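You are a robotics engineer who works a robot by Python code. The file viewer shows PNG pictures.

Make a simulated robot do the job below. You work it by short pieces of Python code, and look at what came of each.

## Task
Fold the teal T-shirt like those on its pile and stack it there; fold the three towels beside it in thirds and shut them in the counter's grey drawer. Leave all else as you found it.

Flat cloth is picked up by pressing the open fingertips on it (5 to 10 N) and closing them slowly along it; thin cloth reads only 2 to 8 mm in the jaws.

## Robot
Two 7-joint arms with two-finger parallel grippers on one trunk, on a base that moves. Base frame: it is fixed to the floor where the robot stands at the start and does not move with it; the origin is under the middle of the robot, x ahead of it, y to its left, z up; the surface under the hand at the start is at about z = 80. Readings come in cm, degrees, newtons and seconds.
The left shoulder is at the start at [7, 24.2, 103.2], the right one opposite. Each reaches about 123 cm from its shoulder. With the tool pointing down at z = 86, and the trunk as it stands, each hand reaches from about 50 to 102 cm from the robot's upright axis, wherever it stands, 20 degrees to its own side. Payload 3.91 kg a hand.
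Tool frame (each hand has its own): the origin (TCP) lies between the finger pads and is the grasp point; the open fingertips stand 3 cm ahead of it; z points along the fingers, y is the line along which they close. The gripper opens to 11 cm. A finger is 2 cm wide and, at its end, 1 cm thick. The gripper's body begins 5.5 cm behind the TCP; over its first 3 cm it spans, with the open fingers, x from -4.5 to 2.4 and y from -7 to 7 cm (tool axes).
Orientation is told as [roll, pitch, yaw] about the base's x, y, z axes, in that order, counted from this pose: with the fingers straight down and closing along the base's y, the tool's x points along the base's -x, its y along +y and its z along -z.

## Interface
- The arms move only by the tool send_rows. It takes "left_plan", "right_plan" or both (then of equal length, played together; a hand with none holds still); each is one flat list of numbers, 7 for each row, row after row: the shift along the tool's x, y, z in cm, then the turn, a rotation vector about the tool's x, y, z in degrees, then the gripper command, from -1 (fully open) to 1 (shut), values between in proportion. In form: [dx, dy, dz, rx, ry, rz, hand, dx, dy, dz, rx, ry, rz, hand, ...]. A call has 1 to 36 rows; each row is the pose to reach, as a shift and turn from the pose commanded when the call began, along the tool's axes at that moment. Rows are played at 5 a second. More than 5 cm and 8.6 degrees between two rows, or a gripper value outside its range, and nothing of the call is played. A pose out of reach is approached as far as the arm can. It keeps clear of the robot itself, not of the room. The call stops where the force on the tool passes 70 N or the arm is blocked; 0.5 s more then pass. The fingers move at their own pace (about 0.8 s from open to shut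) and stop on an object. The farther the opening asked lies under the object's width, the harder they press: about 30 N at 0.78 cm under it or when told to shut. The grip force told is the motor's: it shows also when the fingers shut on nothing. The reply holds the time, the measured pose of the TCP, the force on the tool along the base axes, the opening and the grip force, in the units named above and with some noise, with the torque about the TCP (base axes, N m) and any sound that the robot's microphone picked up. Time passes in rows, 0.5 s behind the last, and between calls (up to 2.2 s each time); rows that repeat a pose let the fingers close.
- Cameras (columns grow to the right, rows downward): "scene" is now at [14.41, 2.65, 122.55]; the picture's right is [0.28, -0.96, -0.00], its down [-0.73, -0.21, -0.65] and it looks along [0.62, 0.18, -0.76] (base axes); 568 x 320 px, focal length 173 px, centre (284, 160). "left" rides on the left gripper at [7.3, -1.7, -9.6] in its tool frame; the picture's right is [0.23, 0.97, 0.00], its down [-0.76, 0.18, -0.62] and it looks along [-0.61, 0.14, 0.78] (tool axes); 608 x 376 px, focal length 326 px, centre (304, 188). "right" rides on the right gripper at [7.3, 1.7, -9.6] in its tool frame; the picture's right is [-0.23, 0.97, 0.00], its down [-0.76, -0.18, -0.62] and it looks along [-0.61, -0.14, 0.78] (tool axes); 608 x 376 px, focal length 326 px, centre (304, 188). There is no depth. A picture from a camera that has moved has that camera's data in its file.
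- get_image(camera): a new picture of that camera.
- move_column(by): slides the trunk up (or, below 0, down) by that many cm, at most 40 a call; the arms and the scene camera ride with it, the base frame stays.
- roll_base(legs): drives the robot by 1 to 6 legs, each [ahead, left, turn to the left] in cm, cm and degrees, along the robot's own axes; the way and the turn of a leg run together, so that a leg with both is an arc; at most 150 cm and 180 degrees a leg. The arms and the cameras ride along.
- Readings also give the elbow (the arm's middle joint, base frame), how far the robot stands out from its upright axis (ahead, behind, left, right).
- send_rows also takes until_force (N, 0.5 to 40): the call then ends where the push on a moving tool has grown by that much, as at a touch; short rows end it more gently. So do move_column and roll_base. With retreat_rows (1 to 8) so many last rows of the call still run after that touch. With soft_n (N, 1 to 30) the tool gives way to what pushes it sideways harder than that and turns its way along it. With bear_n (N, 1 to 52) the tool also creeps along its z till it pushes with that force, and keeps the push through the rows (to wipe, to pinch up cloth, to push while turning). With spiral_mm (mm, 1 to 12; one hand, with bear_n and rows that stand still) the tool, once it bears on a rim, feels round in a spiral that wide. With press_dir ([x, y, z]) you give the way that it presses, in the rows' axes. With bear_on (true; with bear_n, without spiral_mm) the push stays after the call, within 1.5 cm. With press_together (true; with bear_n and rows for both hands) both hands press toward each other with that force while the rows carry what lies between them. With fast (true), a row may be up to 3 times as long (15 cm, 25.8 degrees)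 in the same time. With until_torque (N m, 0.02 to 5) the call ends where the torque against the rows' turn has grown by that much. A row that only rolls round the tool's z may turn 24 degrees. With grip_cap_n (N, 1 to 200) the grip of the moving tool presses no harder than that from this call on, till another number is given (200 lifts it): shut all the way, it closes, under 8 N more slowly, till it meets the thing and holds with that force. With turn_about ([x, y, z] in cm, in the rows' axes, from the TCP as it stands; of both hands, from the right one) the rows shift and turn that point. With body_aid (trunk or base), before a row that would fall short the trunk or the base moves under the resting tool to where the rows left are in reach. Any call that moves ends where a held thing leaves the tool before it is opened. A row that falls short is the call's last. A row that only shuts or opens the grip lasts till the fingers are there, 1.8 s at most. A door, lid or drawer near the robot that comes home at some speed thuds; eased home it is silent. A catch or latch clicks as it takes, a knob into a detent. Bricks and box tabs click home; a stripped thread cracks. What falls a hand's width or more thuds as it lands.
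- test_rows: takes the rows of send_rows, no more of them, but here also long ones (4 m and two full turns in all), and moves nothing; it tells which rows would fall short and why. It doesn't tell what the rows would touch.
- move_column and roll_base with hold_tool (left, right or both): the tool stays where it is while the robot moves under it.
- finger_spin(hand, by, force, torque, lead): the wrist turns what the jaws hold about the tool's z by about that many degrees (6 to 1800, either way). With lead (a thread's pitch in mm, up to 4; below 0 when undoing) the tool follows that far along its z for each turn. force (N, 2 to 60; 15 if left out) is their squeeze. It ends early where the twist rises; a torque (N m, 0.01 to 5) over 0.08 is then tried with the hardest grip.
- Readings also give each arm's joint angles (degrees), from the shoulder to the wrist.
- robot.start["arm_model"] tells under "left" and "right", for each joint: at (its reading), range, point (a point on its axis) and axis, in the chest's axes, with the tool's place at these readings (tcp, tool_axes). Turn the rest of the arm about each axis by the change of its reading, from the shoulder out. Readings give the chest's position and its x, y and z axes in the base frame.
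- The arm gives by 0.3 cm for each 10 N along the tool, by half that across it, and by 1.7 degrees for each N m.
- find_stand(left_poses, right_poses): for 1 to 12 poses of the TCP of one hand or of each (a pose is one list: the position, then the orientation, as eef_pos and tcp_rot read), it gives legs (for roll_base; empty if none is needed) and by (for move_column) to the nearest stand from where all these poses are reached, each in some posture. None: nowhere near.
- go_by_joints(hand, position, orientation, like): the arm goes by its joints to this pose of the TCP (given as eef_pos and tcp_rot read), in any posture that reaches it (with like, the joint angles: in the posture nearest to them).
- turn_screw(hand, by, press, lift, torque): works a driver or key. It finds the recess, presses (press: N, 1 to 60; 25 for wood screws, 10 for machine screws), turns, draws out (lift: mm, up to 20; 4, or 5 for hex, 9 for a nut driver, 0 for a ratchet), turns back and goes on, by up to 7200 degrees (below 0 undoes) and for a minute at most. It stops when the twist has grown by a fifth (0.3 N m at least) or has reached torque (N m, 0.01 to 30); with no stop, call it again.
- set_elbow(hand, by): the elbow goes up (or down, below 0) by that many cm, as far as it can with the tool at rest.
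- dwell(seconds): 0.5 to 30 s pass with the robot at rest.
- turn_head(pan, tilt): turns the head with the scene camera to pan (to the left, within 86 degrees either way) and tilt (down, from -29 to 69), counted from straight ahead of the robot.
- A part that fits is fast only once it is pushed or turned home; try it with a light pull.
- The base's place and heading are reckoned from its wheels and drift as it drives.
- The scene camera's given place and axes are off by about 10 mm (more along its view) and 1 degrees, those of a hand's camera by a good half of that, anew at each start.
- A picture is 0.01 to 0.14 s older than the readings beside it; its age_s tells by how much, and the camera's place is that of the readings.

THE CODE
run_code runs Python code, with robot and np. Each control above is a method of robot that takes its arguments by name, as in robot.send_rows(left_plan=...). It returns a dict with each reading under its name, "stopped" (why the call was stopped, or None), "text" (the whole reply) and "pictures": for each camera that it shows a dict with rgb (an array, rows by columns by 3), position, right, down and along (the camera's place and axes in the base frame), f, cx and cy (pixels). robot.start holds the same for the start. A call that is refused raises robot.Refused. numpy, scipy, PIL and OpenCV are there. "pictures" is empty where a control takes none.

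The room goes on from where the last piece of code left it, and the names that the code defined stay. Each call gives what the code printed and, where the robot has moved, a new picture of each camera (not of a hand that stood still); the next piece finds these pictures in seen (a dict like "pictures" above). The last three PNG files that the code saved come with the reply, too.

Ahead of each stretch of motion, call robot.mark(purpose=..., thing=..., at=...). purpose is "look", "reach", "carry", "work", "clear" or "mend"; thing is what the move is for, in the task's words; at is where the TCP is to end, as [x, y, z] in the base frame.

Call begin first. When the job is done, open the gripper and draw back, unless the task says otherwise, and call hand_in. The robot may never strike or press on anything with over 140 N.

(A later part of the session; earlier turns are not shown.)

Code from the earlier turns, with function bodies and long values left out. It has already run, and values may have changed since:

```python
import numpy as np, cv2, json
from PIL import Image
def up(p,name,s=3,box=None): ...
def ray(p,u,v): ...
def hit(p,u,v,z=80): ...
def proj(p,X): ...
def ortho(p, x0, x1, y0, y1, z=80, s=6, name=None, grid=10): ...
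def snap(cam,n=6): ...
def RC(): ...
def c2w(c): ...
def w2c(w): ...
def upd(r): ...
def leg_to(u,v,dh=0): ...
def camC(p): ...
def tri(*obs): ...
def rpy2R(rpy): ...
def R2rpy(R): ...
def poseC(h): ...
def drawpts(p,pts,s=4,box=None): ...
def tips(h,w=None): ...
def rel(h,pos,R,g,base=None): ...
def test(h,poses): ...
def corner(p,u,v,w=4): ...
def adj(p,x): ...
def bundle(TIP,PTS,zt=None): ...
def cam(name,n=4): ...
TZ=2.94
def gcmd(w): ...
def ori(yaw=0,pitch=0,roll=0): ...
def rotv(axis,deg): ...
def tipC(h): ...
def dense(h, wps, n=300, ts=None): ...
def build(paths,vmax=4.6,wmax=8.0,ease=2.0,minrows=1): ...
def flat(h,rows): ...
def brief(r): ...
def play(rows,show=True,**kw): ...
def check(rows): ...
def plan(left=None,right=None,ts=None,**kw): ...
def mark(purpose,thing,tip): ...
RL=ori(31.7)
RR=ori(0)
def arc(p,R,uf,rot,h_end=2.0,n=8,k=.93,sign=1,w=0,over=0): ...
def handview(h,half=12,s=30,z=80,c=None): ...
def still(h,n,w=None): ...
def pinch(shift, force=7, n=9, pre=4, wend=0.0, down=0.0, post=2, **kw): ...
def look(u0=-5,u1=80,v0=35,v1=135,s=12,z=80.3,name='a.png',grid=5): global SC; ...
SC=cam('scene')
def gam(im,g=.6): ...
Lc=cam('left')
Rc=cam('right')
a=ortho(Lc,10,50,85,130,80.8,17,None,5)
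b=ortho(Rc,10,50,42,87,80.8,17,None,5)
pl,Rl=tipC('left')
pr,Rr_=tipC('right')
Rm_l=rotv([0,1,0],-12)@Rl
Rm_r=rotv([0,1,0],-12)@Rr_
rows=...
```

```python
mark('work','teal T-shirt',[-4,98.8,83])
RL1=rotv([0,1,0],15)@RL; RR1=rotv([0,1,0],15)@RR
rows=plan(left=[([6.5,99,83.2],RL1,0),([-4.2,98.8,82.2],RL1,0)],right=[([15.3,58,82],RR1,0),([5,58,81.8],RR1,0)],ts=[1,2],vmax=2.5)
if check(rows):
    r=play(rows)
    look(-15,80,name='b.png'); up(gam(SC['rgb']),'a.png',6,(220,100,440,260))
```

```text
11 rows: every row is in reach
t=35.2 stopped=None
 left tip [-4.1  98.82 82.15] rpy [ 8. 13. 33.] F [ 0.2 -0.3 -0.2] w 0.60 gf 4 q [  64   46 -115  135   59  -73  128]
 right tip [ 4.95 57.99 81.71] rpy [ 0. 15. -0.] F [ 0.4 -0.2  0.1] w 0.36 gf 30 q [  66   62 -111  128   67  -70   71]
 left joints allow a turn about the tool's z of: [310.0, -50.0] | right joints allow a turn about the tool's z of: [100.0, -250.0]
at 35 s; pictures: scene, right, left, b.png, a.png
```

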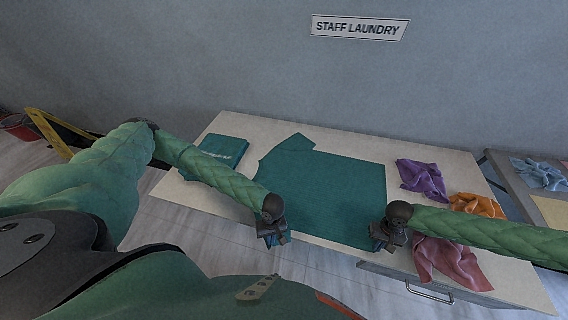

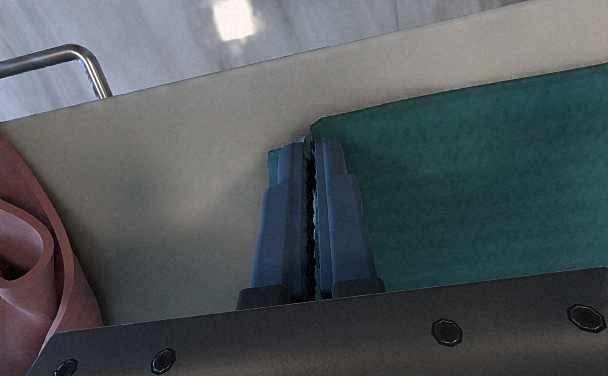

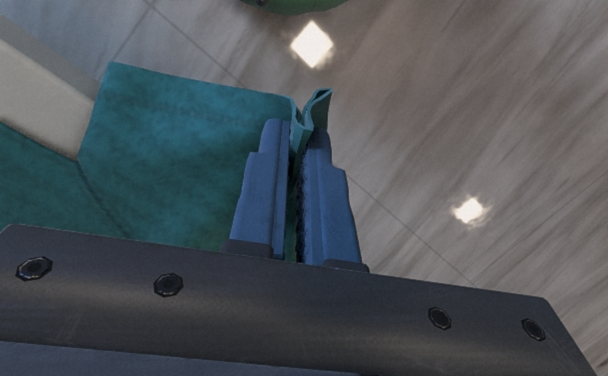

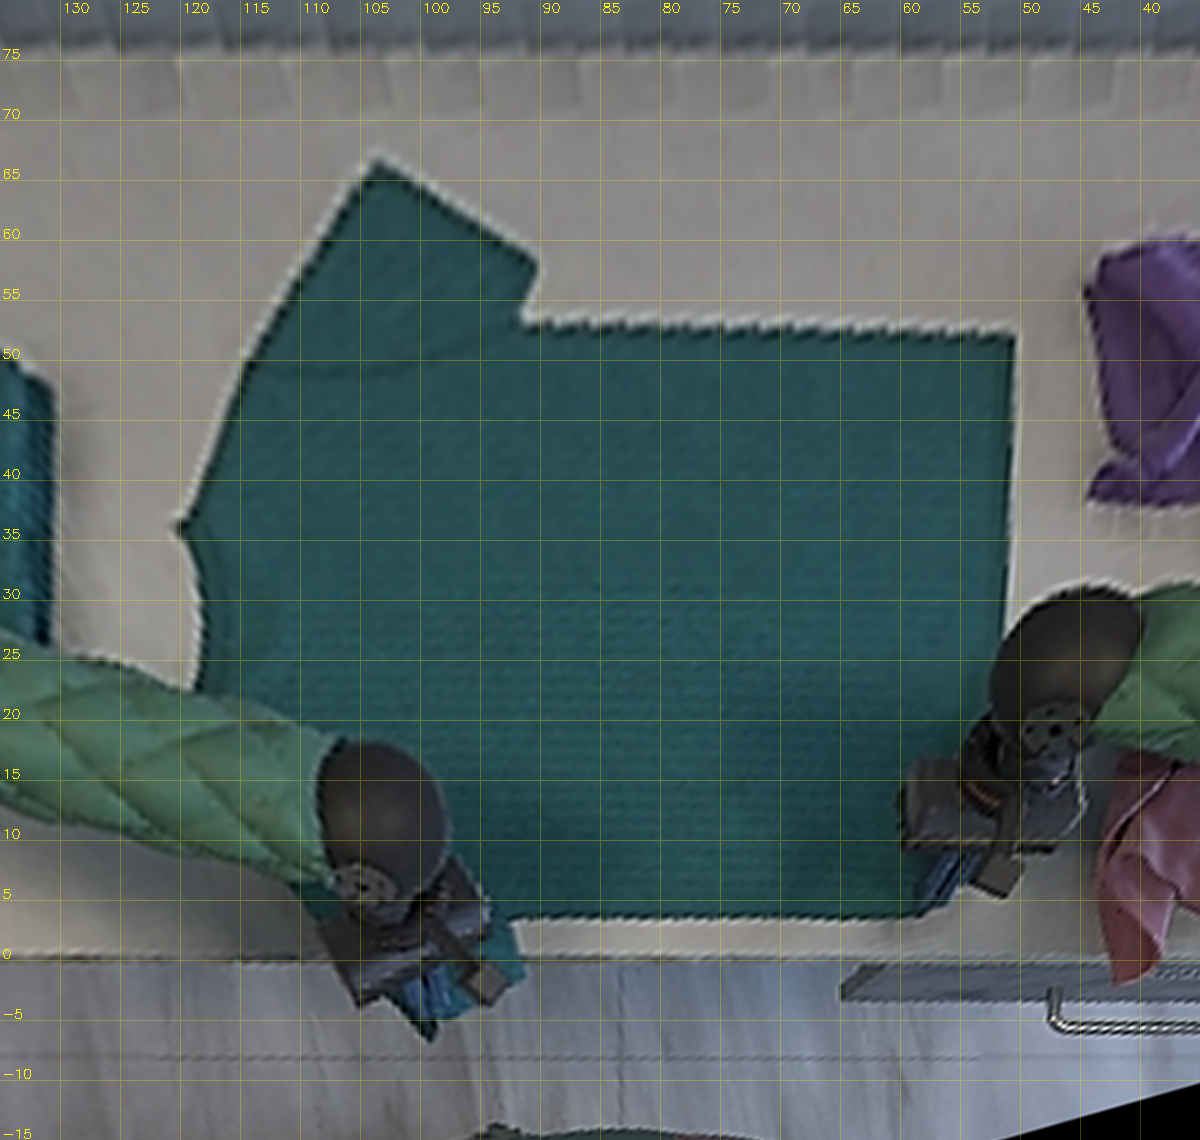

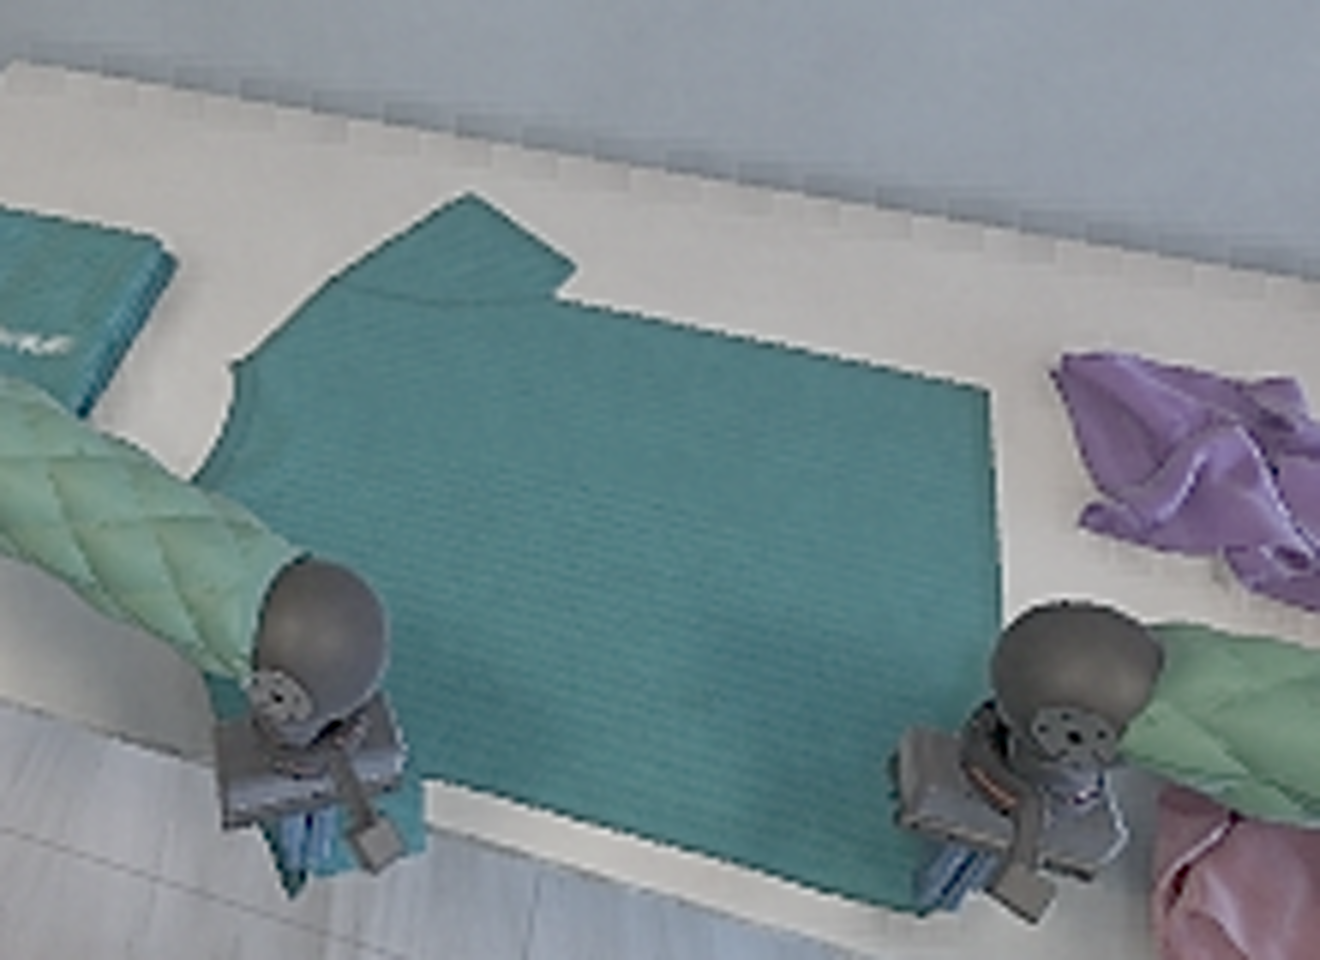

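```python
Y=[0,1,0]
def mk(pts,R,rots): return [(p,rotv(Y,a)@R,0) for p,a in zip(pts,rots)]
for top in (75,70,65,60):
    rots=[30,(30+top)/2+5,top-3,top]
    rows=plan(left=mk([[3.5,99.3,89.5],[14.5,100.2,92.5],[24,101,89],[28.8,101.5,83.3]],RL,rots),
          right=mk([[8.7,57.9,84.5],[13.5,57.9,85.8],[17.3,57.9,85],[19.5,57.9,83.2]],RR,rots),ts=[1,2,3,3.7],vmax=3.5)
    if check(rows): break
print(top)
mark('work','teal T-shirt',[28.8,101.5,83.3])
r=play(rows)
Lc=cam('left');Rc=cam('right')
a=ortho(Lc,0,40,85,130,81.2,17,None,5);b=ortho(Rc,0,40,42,87,81.2,17,None,5)
Image.fromarray(np.hstack([a,b])).save('a.png'); look(name='b.png',z=81);
```

```text
15 rows: every row is in reach
75
t=38.7 stopped=None
 left tip [ 28.78 101.4   83.42] rpy [63. 55. 67.] F [-0.4 -3.  -1.5] w 0.60 gf 3 q [  68   24 -109   65  132 -114   73]
 right tip [19.46 57.97 83.32] rpy [-0. 75. -0.] F [0.1 0.  0.3] w 0.36 gf 30 q [  69   39 -113   82  128 -109   41]
 left joints allow a turn about the tool's z of: [240.0, -110.0] | right joints allow a turn about the tool's z of: [140.0, -210.0]
at 39 s; pictures: scene, right, left, a.png, b.png
```

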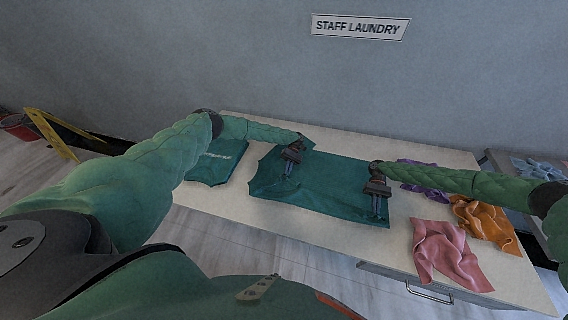

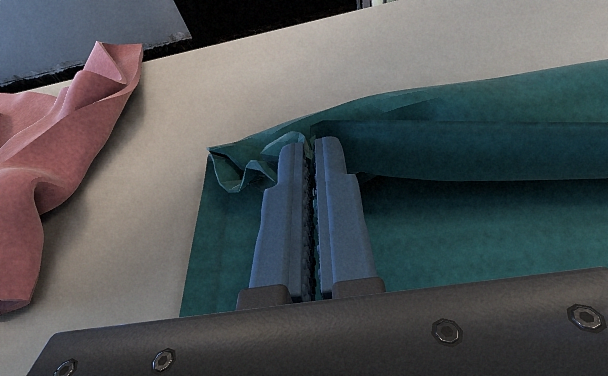

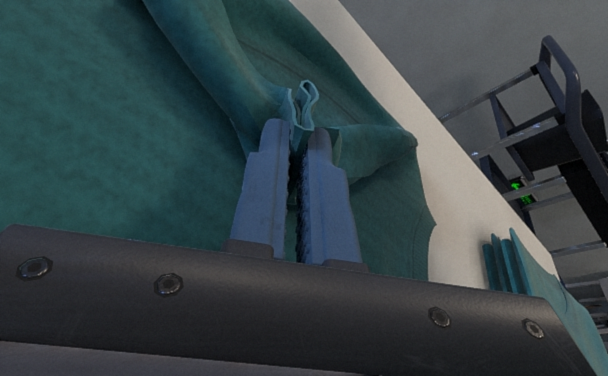

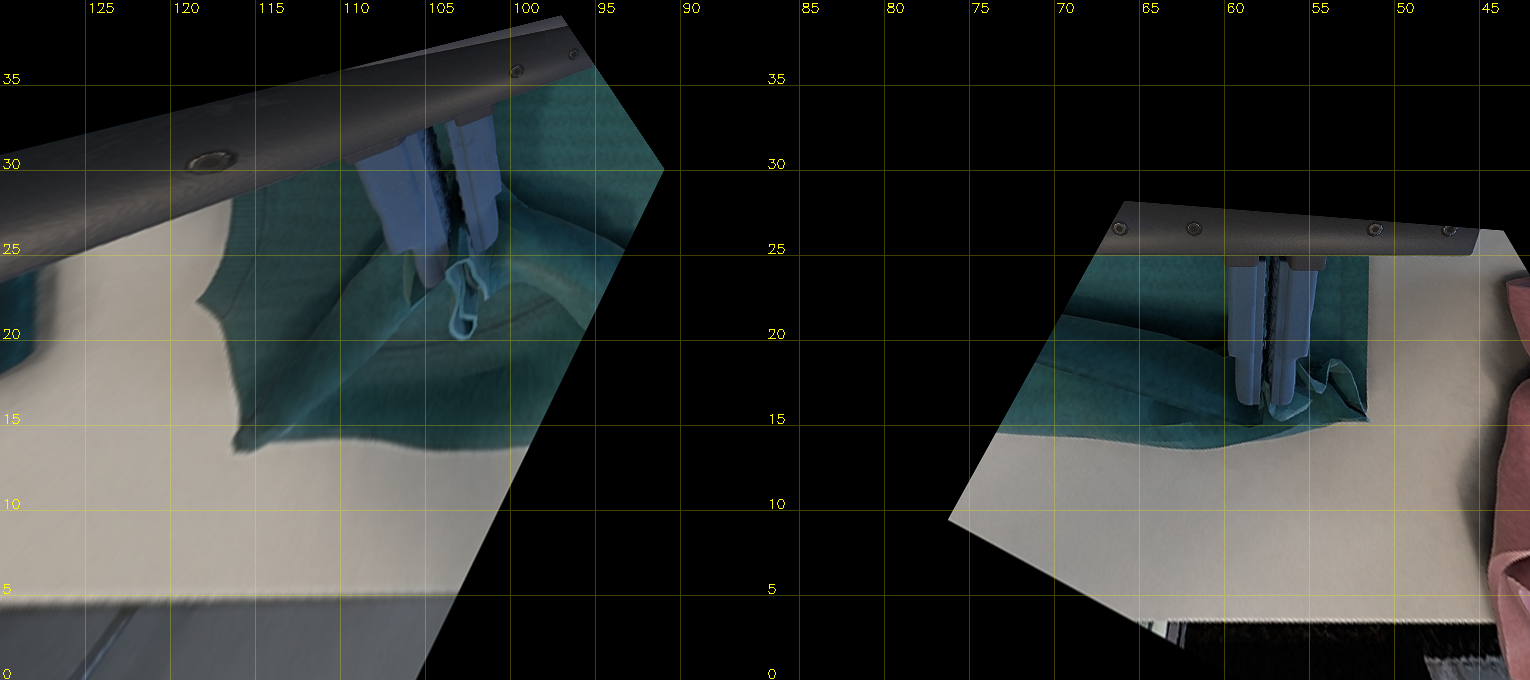

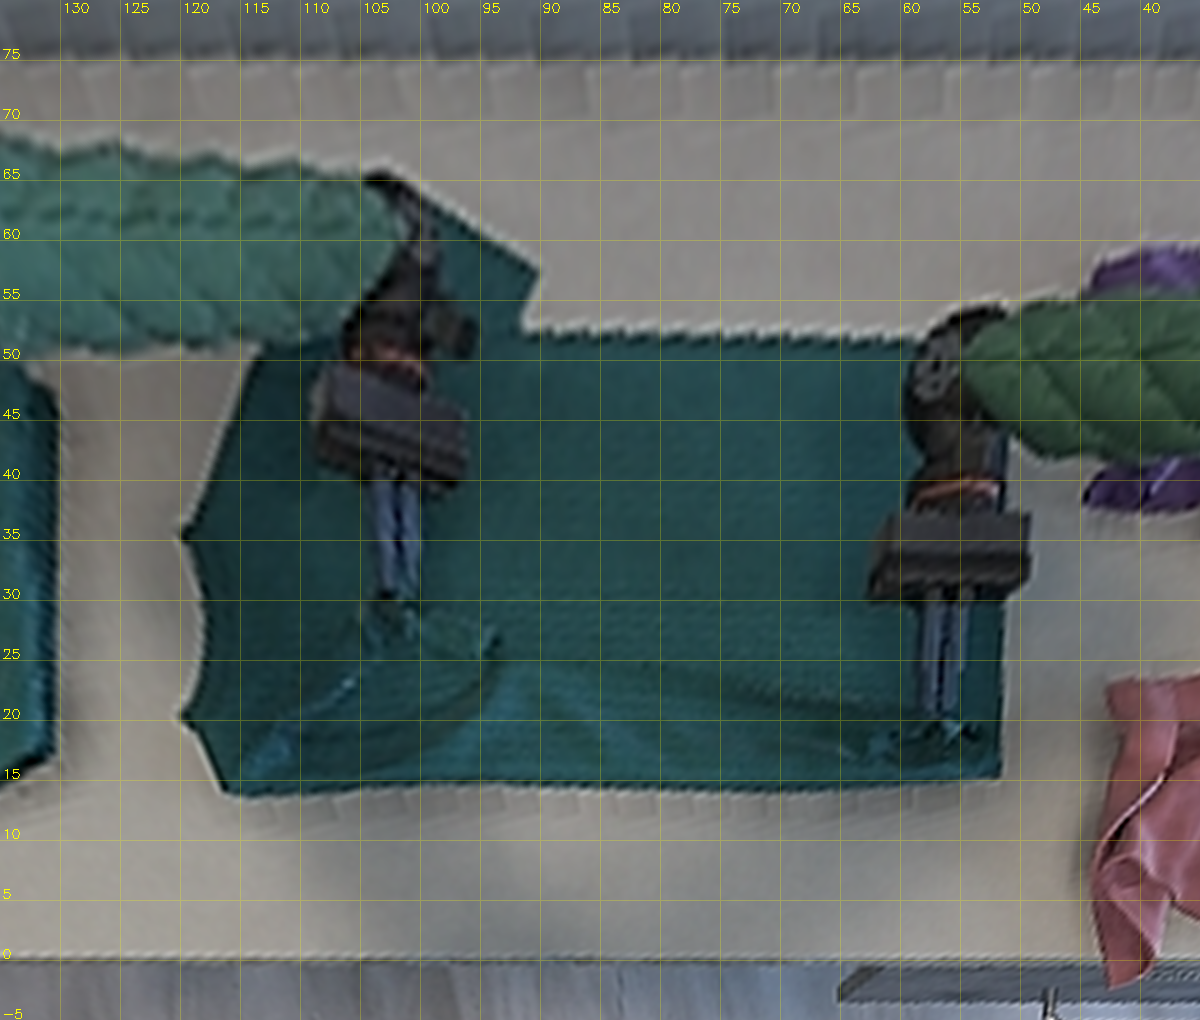

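```python
BODY=np.array([[x,y,z] for x in(-4.5,2.4) for y in(-6,6) for z in(-5.5,-8.5)]+[[8.8,y,z] for y in(-3.2,3.2) for z in(-8.3,-11)])
def lowest(rows):
    return {h:round(min(((p-TZ*R[:,2])+BODY@R.T)[:,2].min() for p,R,w in rs),1) for h,rs in rows.items()}
pl,Rl=tipC('left'); pr,Rr_=tipC('right')
mark('clear','teal T-shirt',[48,102,98])
RLf=ori(-32); 
rows=plan(left=[(pl+[1,0.8,0.6],Rl,4),(pl+[7,1,1.5],rotv(Y,-8)@Rl,5.5),([47,102,95],ori(5,30),5.5),([54,100,97],ori(-20,10),5.5)],
          right=[(pr+[1,-1.2,0],Rr_,4),(pr+[7,-2,0.5],rotv(Y,-8)@Rr_,5.5),([38,55,93],ori(0,30),5.5),([45,55,97],ori(0,12),5.5)],ts=[1,2,5,6.5],ease=3)
print(lowest(rows))
if check(rows): r=play(rows)
look(name='b.png',z=80.5); up(gam(SC['rgb']),'a.png',6,(220,100,440,260))
```

```text
{'left': np.float64(79.4), 'right': np.float64(81.2)}
15 rows: every row is in reach
t=42.5 stopped=None
 left tip [54.05 99.88 97.02] rpy [  0.  10. -20.] F [-0.   0.1  0.2] w 5.40 gf 0 q [  86   27 -105   74   95  -82   26]
 right tip [45.04 55.   96.95] rpy [ 0. 12.  0.] F [ 0.2 -0.1  0. ] w 5.38 gf 0 q [  87   46 -106   89   96  -80   42]
 left joints allow a turn about the tool's z of: [190.0, -150.0] | right joints allow a turn about the tool's z of: [130.0, -210.0]
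at 42 s; pictures: scene, right, left, b.png, a.png
```

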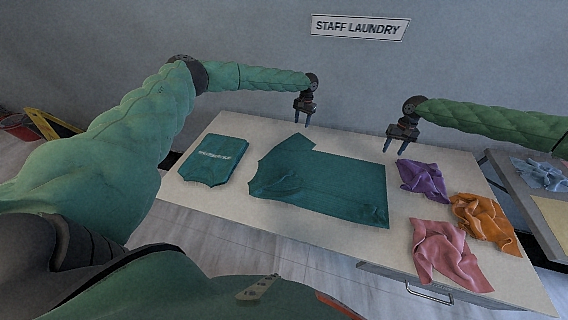

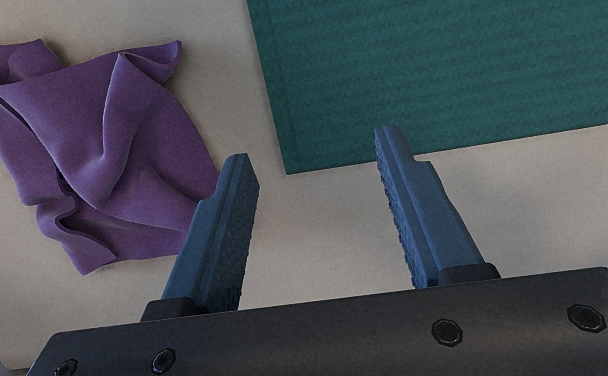

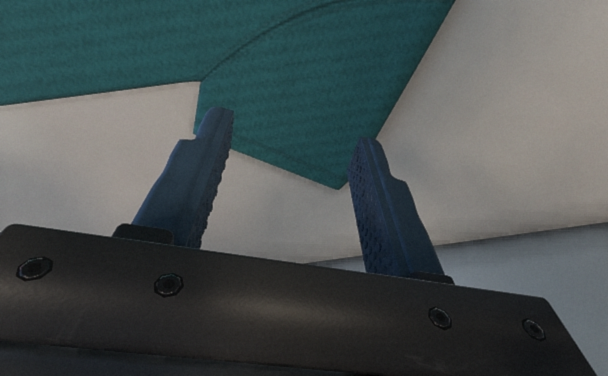

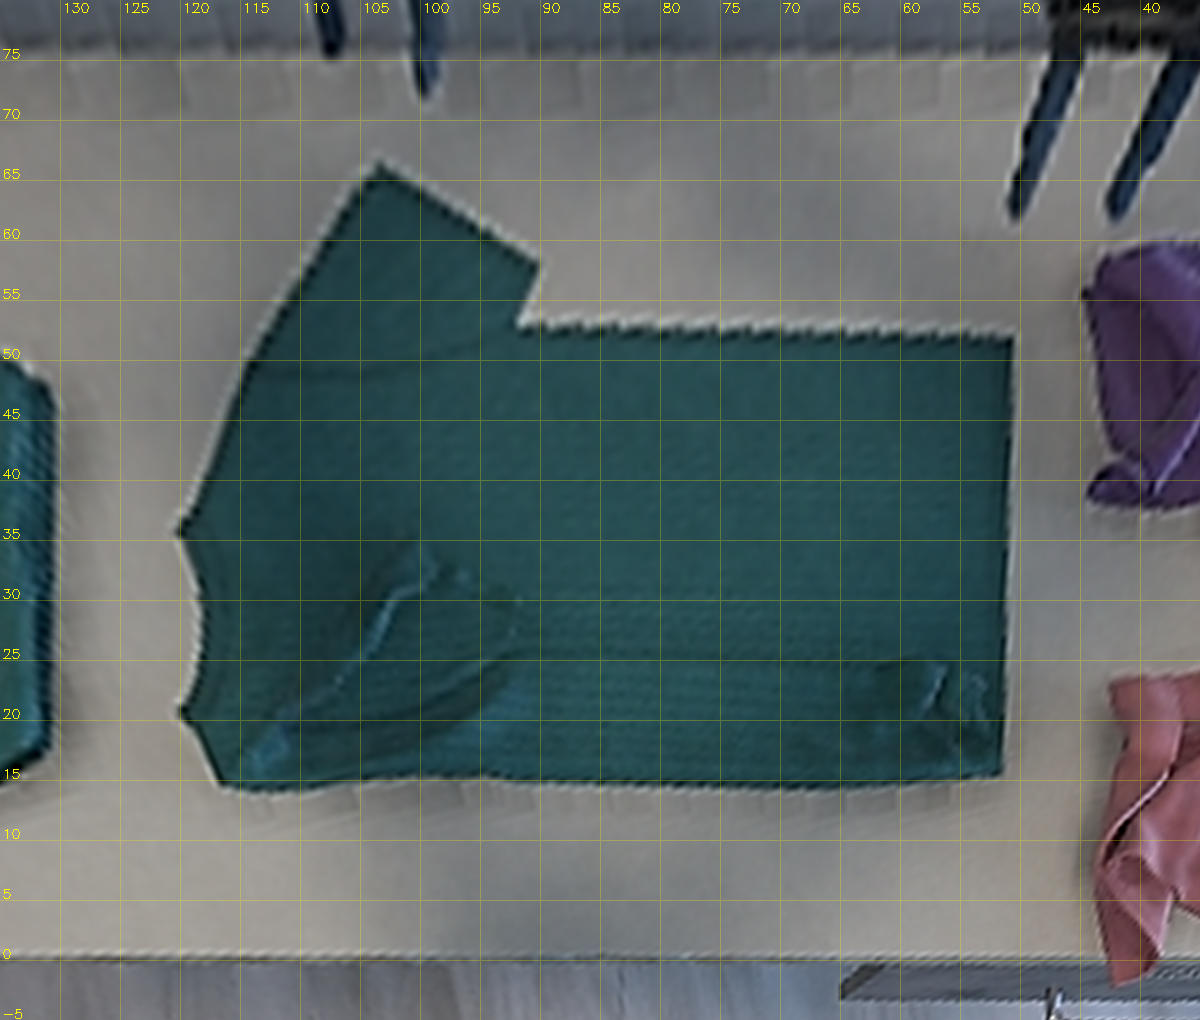

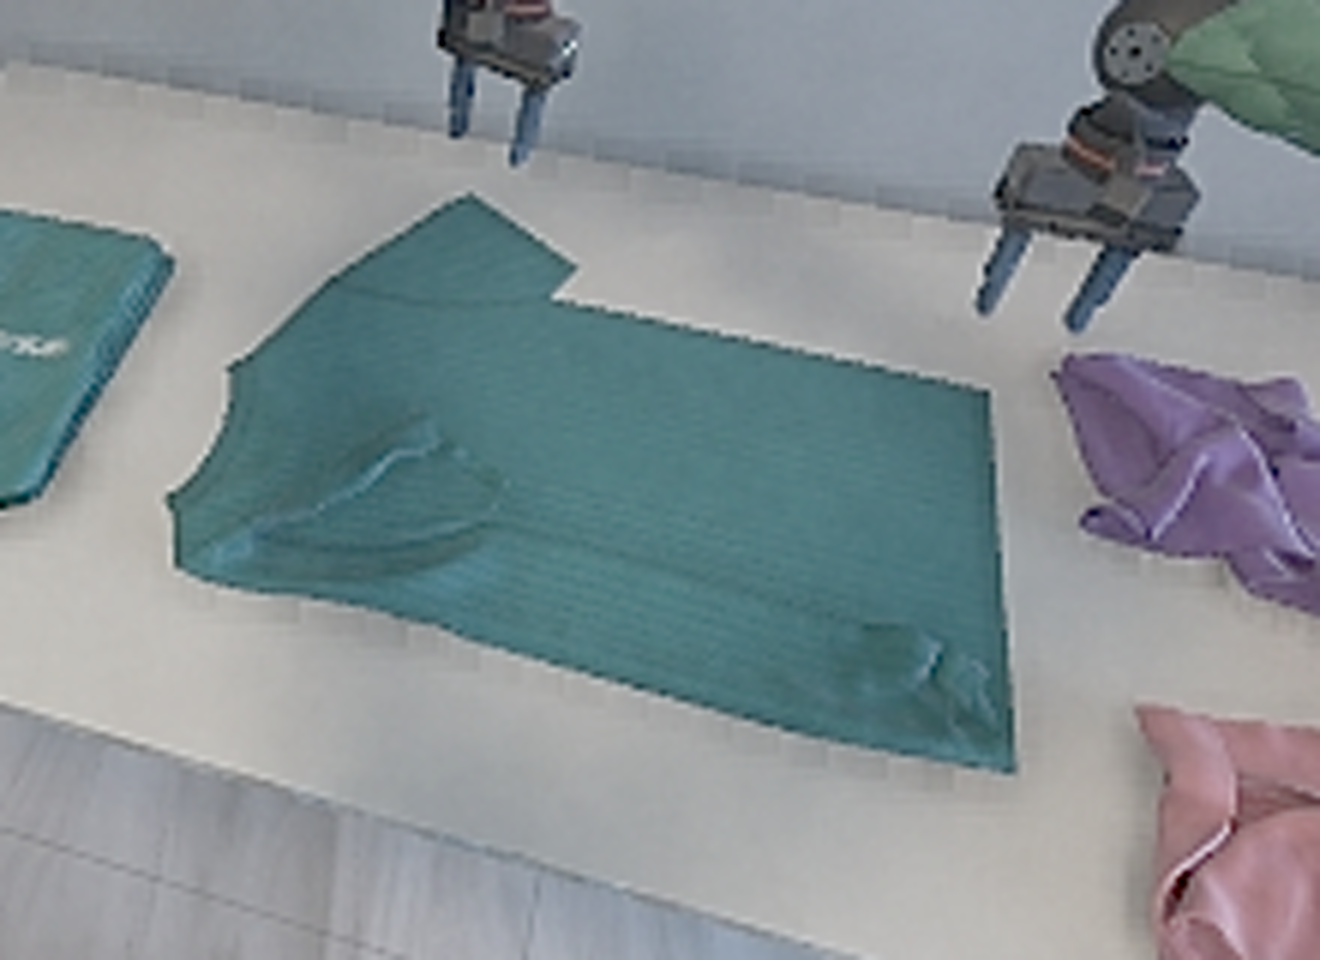

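```python
def stretch(im,lo=None,hi=None):
    g=im[...,1].astype(float); a,b=(np.percentile(g,1),np.percentile(g,99)) if lo is None else (lo,hi)
    return np.clip((im.astype(float)-a*np.array([.4,1,1]))/(b-a)*220,0,255).astype(np.uint8)
SC=cam('scene',16)
o=ortho(SC,10,45,48,125,81,20,None,0); Image.fromarray(stretch(o,50,105)).save('a.png')
Lc=cam('left');Rc=cam('right')
a=ortho(Lc,40,78,85,125,80.3,19,None,2);b=ortho(Rc,40,78,35,75,80.3,19,None,2)
Image.fromarray(np.hstack([a,b])).save('b.png')
for n,p,u,v in[('tip',Lc,340,190),('armpit',Lc,199,81),('hem',Rc,286.5,174.5)]: print(n,hit(p,u,v,80.3).round(2))
```

```text
tip [ 66.68 103.66  80.3 ]
armpit [53.63 92.01 80.3 ]
hem [52.44 50.38 80.3 ]
at 42 s; pictures: a.png, b.png
```

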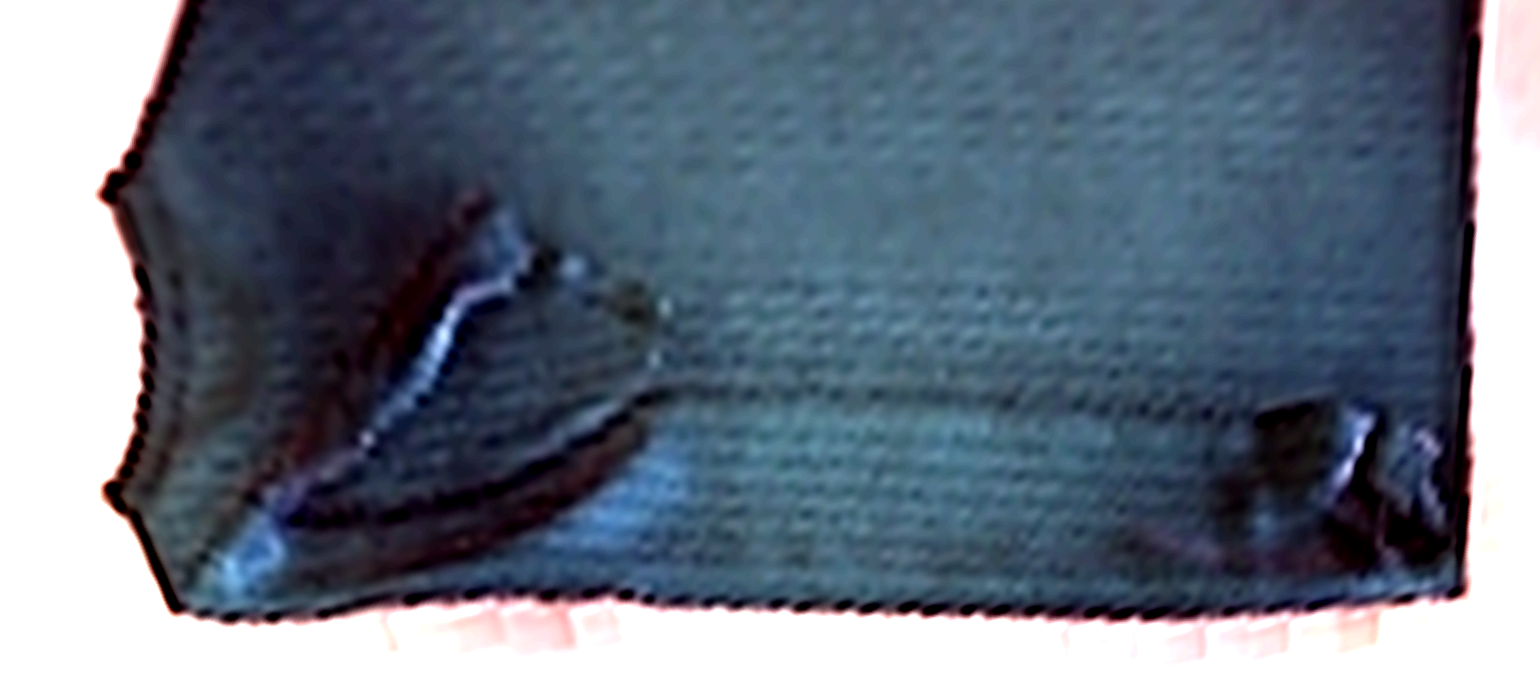

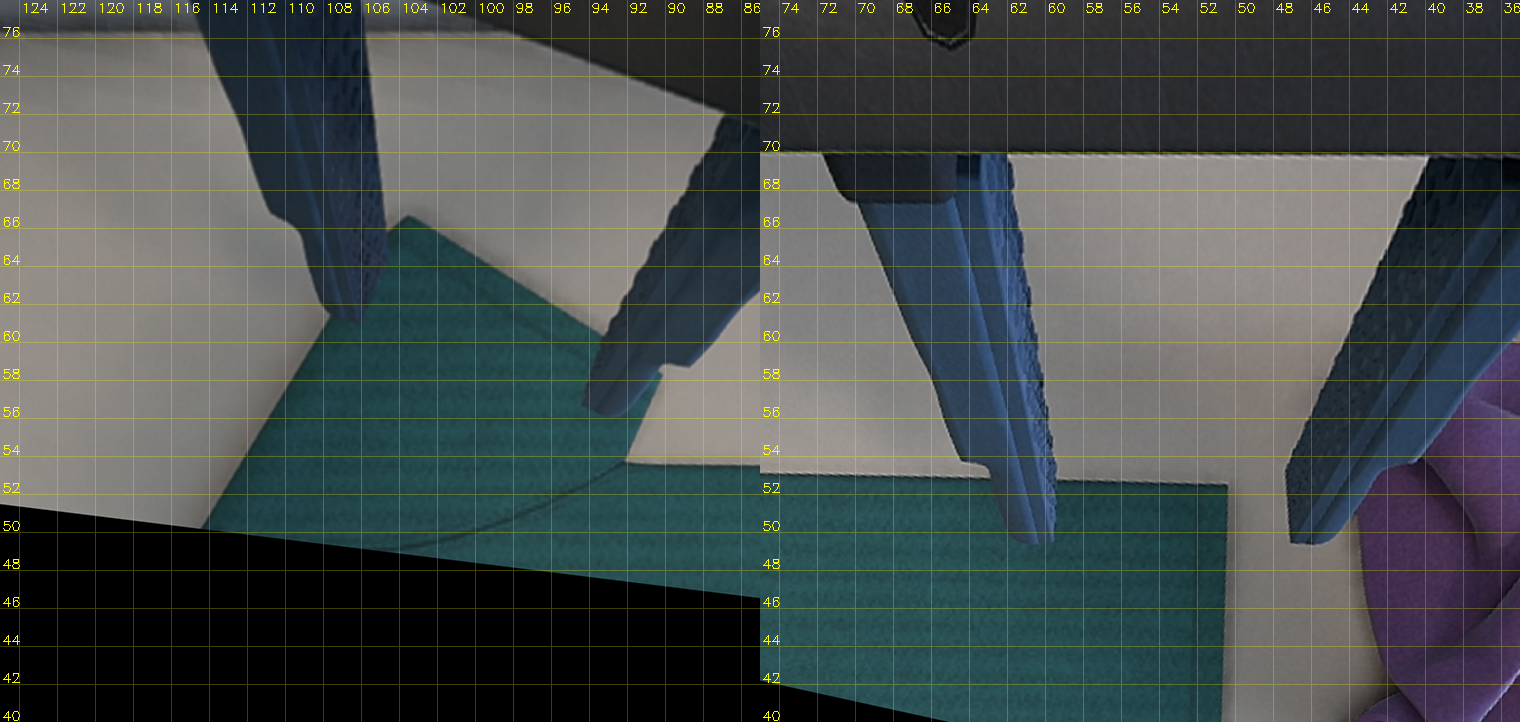

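```python
mark('mend','teal T-shirt',[25,100,86])
rows=plan(left=[([23,100,87],ori(-35,0),4)],right=[([20,60,87],ori(0,0),3)])
if check(rows): r=play(rows)
Lc=cam('left');Rc=cam('right')
a=ortho(Lc,10,45,85,122,81,20,None,2);b=ortho(Rc,5,40,42,79,81,20,None,2)
Image.fromarray(gam(np.hstack([a,b]))).save('a.png')
```

```text
10 rows: every row is in reach
t=45.2 stopped=None
 left tip [22.95 99.97 86.99] rpy [  0.   0. -35.] F [0.1 0.  0.1] w 3.88 gf 0 q [  80   43 -114  119   67  -68   47]
 right tip [20.09 59.98 86.93] rpy [-0. -0. -0.] F [-0.3 -0.2  0.1] w 2.98 gf 0 q [  78   58 -113  124   64  -67   74]
 left joints allow a turn about the tool's z of: [230.0, -130.0] | right joints allow a turn about the tool's z of: [100.0, -250.0]
at 45 s; pictures: scene, right, left, a.png
```

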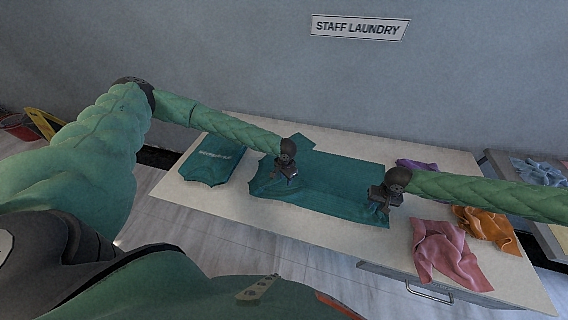

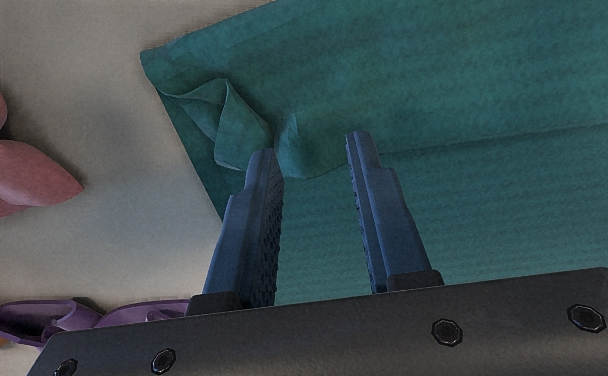

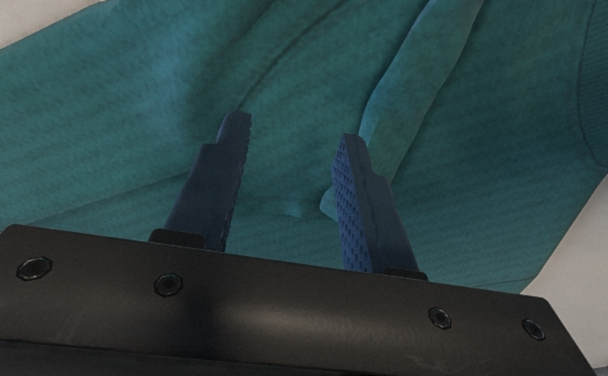

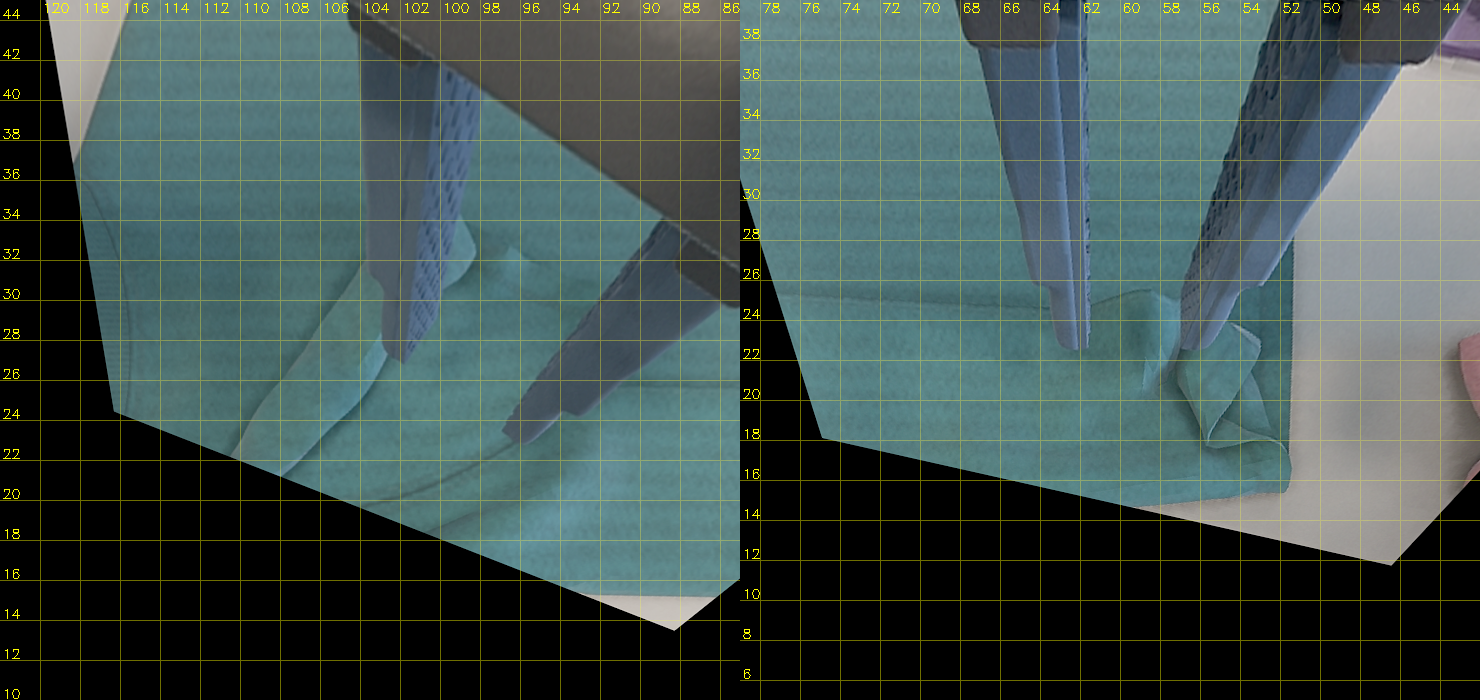

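```python
Ra=ori(-37,0); Rb=ori(0,0)
rows=plan(left=[([26.3,98.8,82],Ra,1.4),([27,99.6,80.9],Ra,1.4),([33.6,108.5,80.9],Ra,1.4),([35.5,110,83.5],Ra,1.4),([38,108,90],Ra,3)],
          right=[([21.8,62.5,82],Rb,1.4),([22,61.3,80.9],Rb,1.4),([22.8,50.5,80.9],Rb,1.4),([23.5,49,83.5],Rb,1.4),([24,52,90],Rb,3)],ts=[2,2.6,6,7,9],vmax=2.2)
if check(rows): r=play(rows)
Lc=cam('left');Rc=cam('right');SC=cam('scene',10)
a=ortho(Lc,20,55,85,122,81,20,None,2);b=ortho(Rc,5,40,42,79,81,20,None,2)
Image.fromarray(gam(np.hstack([a,b]))).save('a.png')
o=ortho(SC,10,45,48,125,81,20,None,0); Image.fromarray(stretch(o,50,105)).save('b.png')
```

```text
17 rows: every row is in reach
t=49.0 stopped=None
 left tip [ 38.   107.96  90.05] rpy [  0.   0. -37.] F [-0.1  0.4  0.2] w 2.88 gf 0 q [  85   45 -112  103   80  -66   24]
 right tip [23.98 52.05 90.04] rpy [-0.  0. -0.] F [ 0.3 -0.2 -0.1] w 2.88 gf 0 q [  83   64 -113  120   71  -67   61]
 left joints allow a turn about the tool's z of: [190.0, -150.0] | right joints allow a turn about the tool's z of: [110.0, -230.0]
at 49 s; pictures: scene, right, left, a.png, b.png
```

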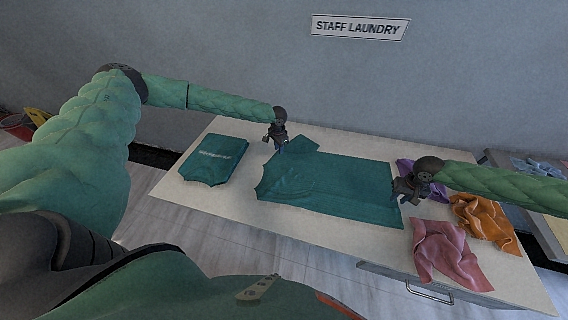

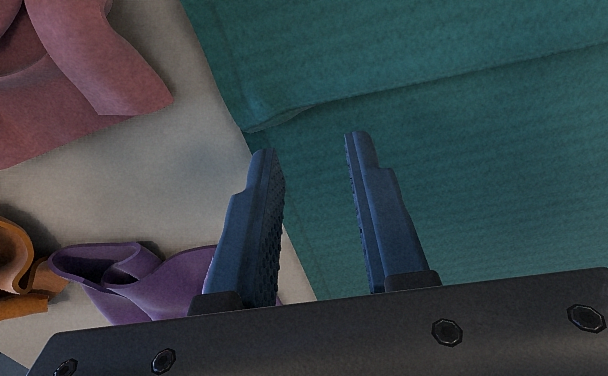

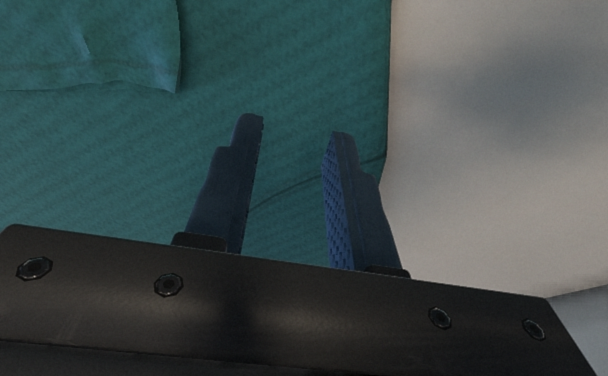

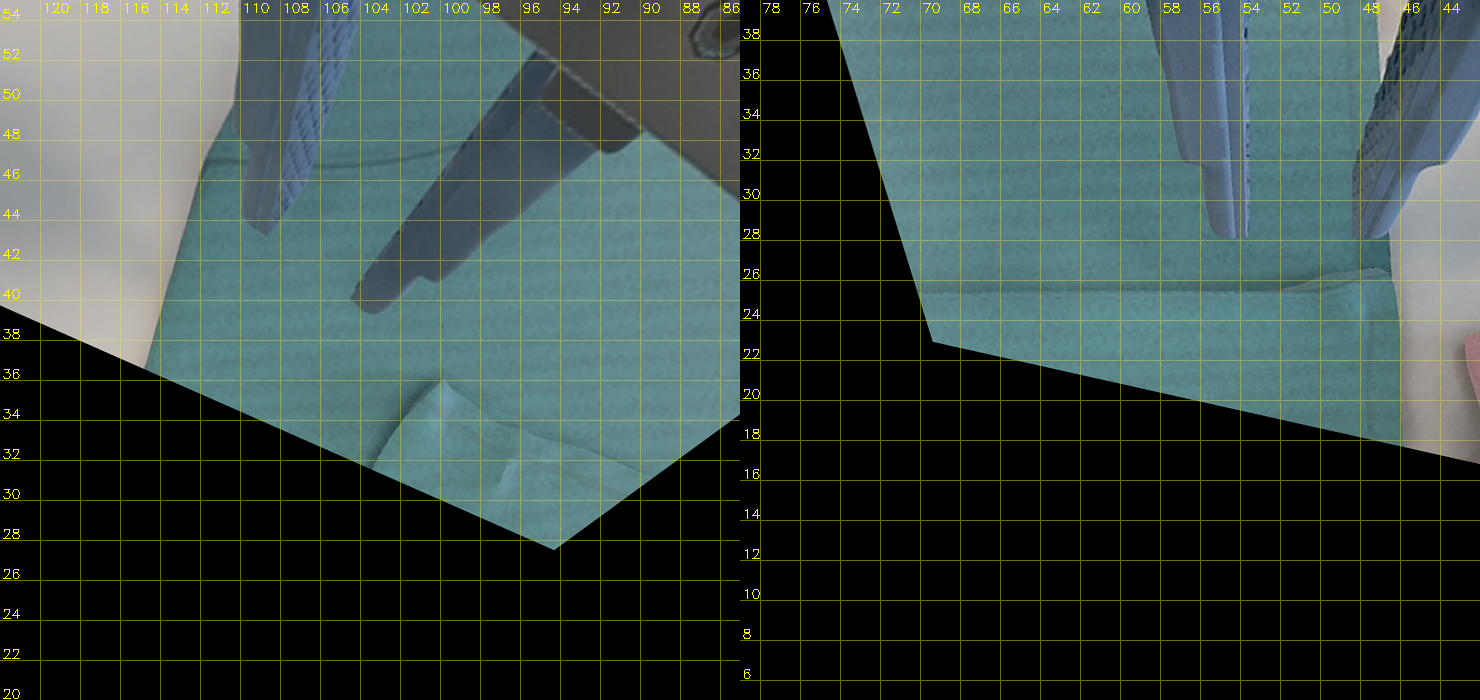

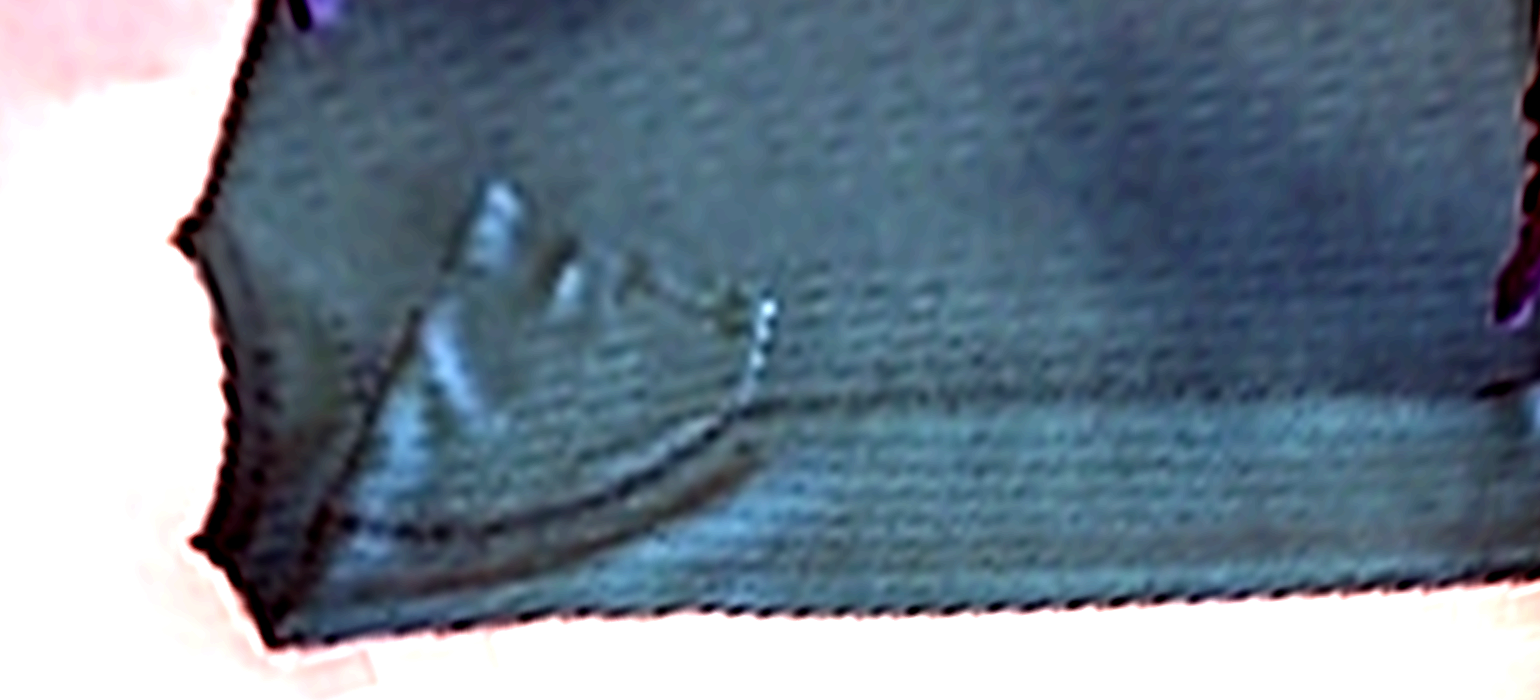

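```python
mark('reach','teal T-shirt',[61,98,80.3])
rows=plan(left=[([57,99,91],ori(-35,0),4.5)],right=[([48,53,91],ori(-3,0),4.5)])
if check(rows): r=play(rows)
Lc=cam('left');Rc=cam('right')
a=ortho(Lc,42,80,80,120,80.3,19,None,2);b=ortho(Rc,36,74,35,75,80.3,19,None,2)
Image.fromarray(np.hstack([a,b])).save('a.png'); look(name='b.png',z=80.4);
```

```text
8 rows: every row is in reach
t=51.1 stopped=None
 left tip [57.01 98.9  91.03] rpy [ -0.  -0. -35.] F [0.1 0.1 0. ] w 4.48 gf 0 q [  84   26 -107   72   90  -69   12]
 right tip [47.99 53.01 91.04] rpy [ 0. -0. -3.] F [0.1 0.2 0.3] w 4.48 gf 0 q [  84   47 -108   89   85  -67   46]
 left joints allow a turn about the tool's z of: [180.0, -160.0] | right joints allow a turn about the tool's z of: [120.0, -210.0]
at 51 s; pictures: scene, right, left, a.png, b.png
```

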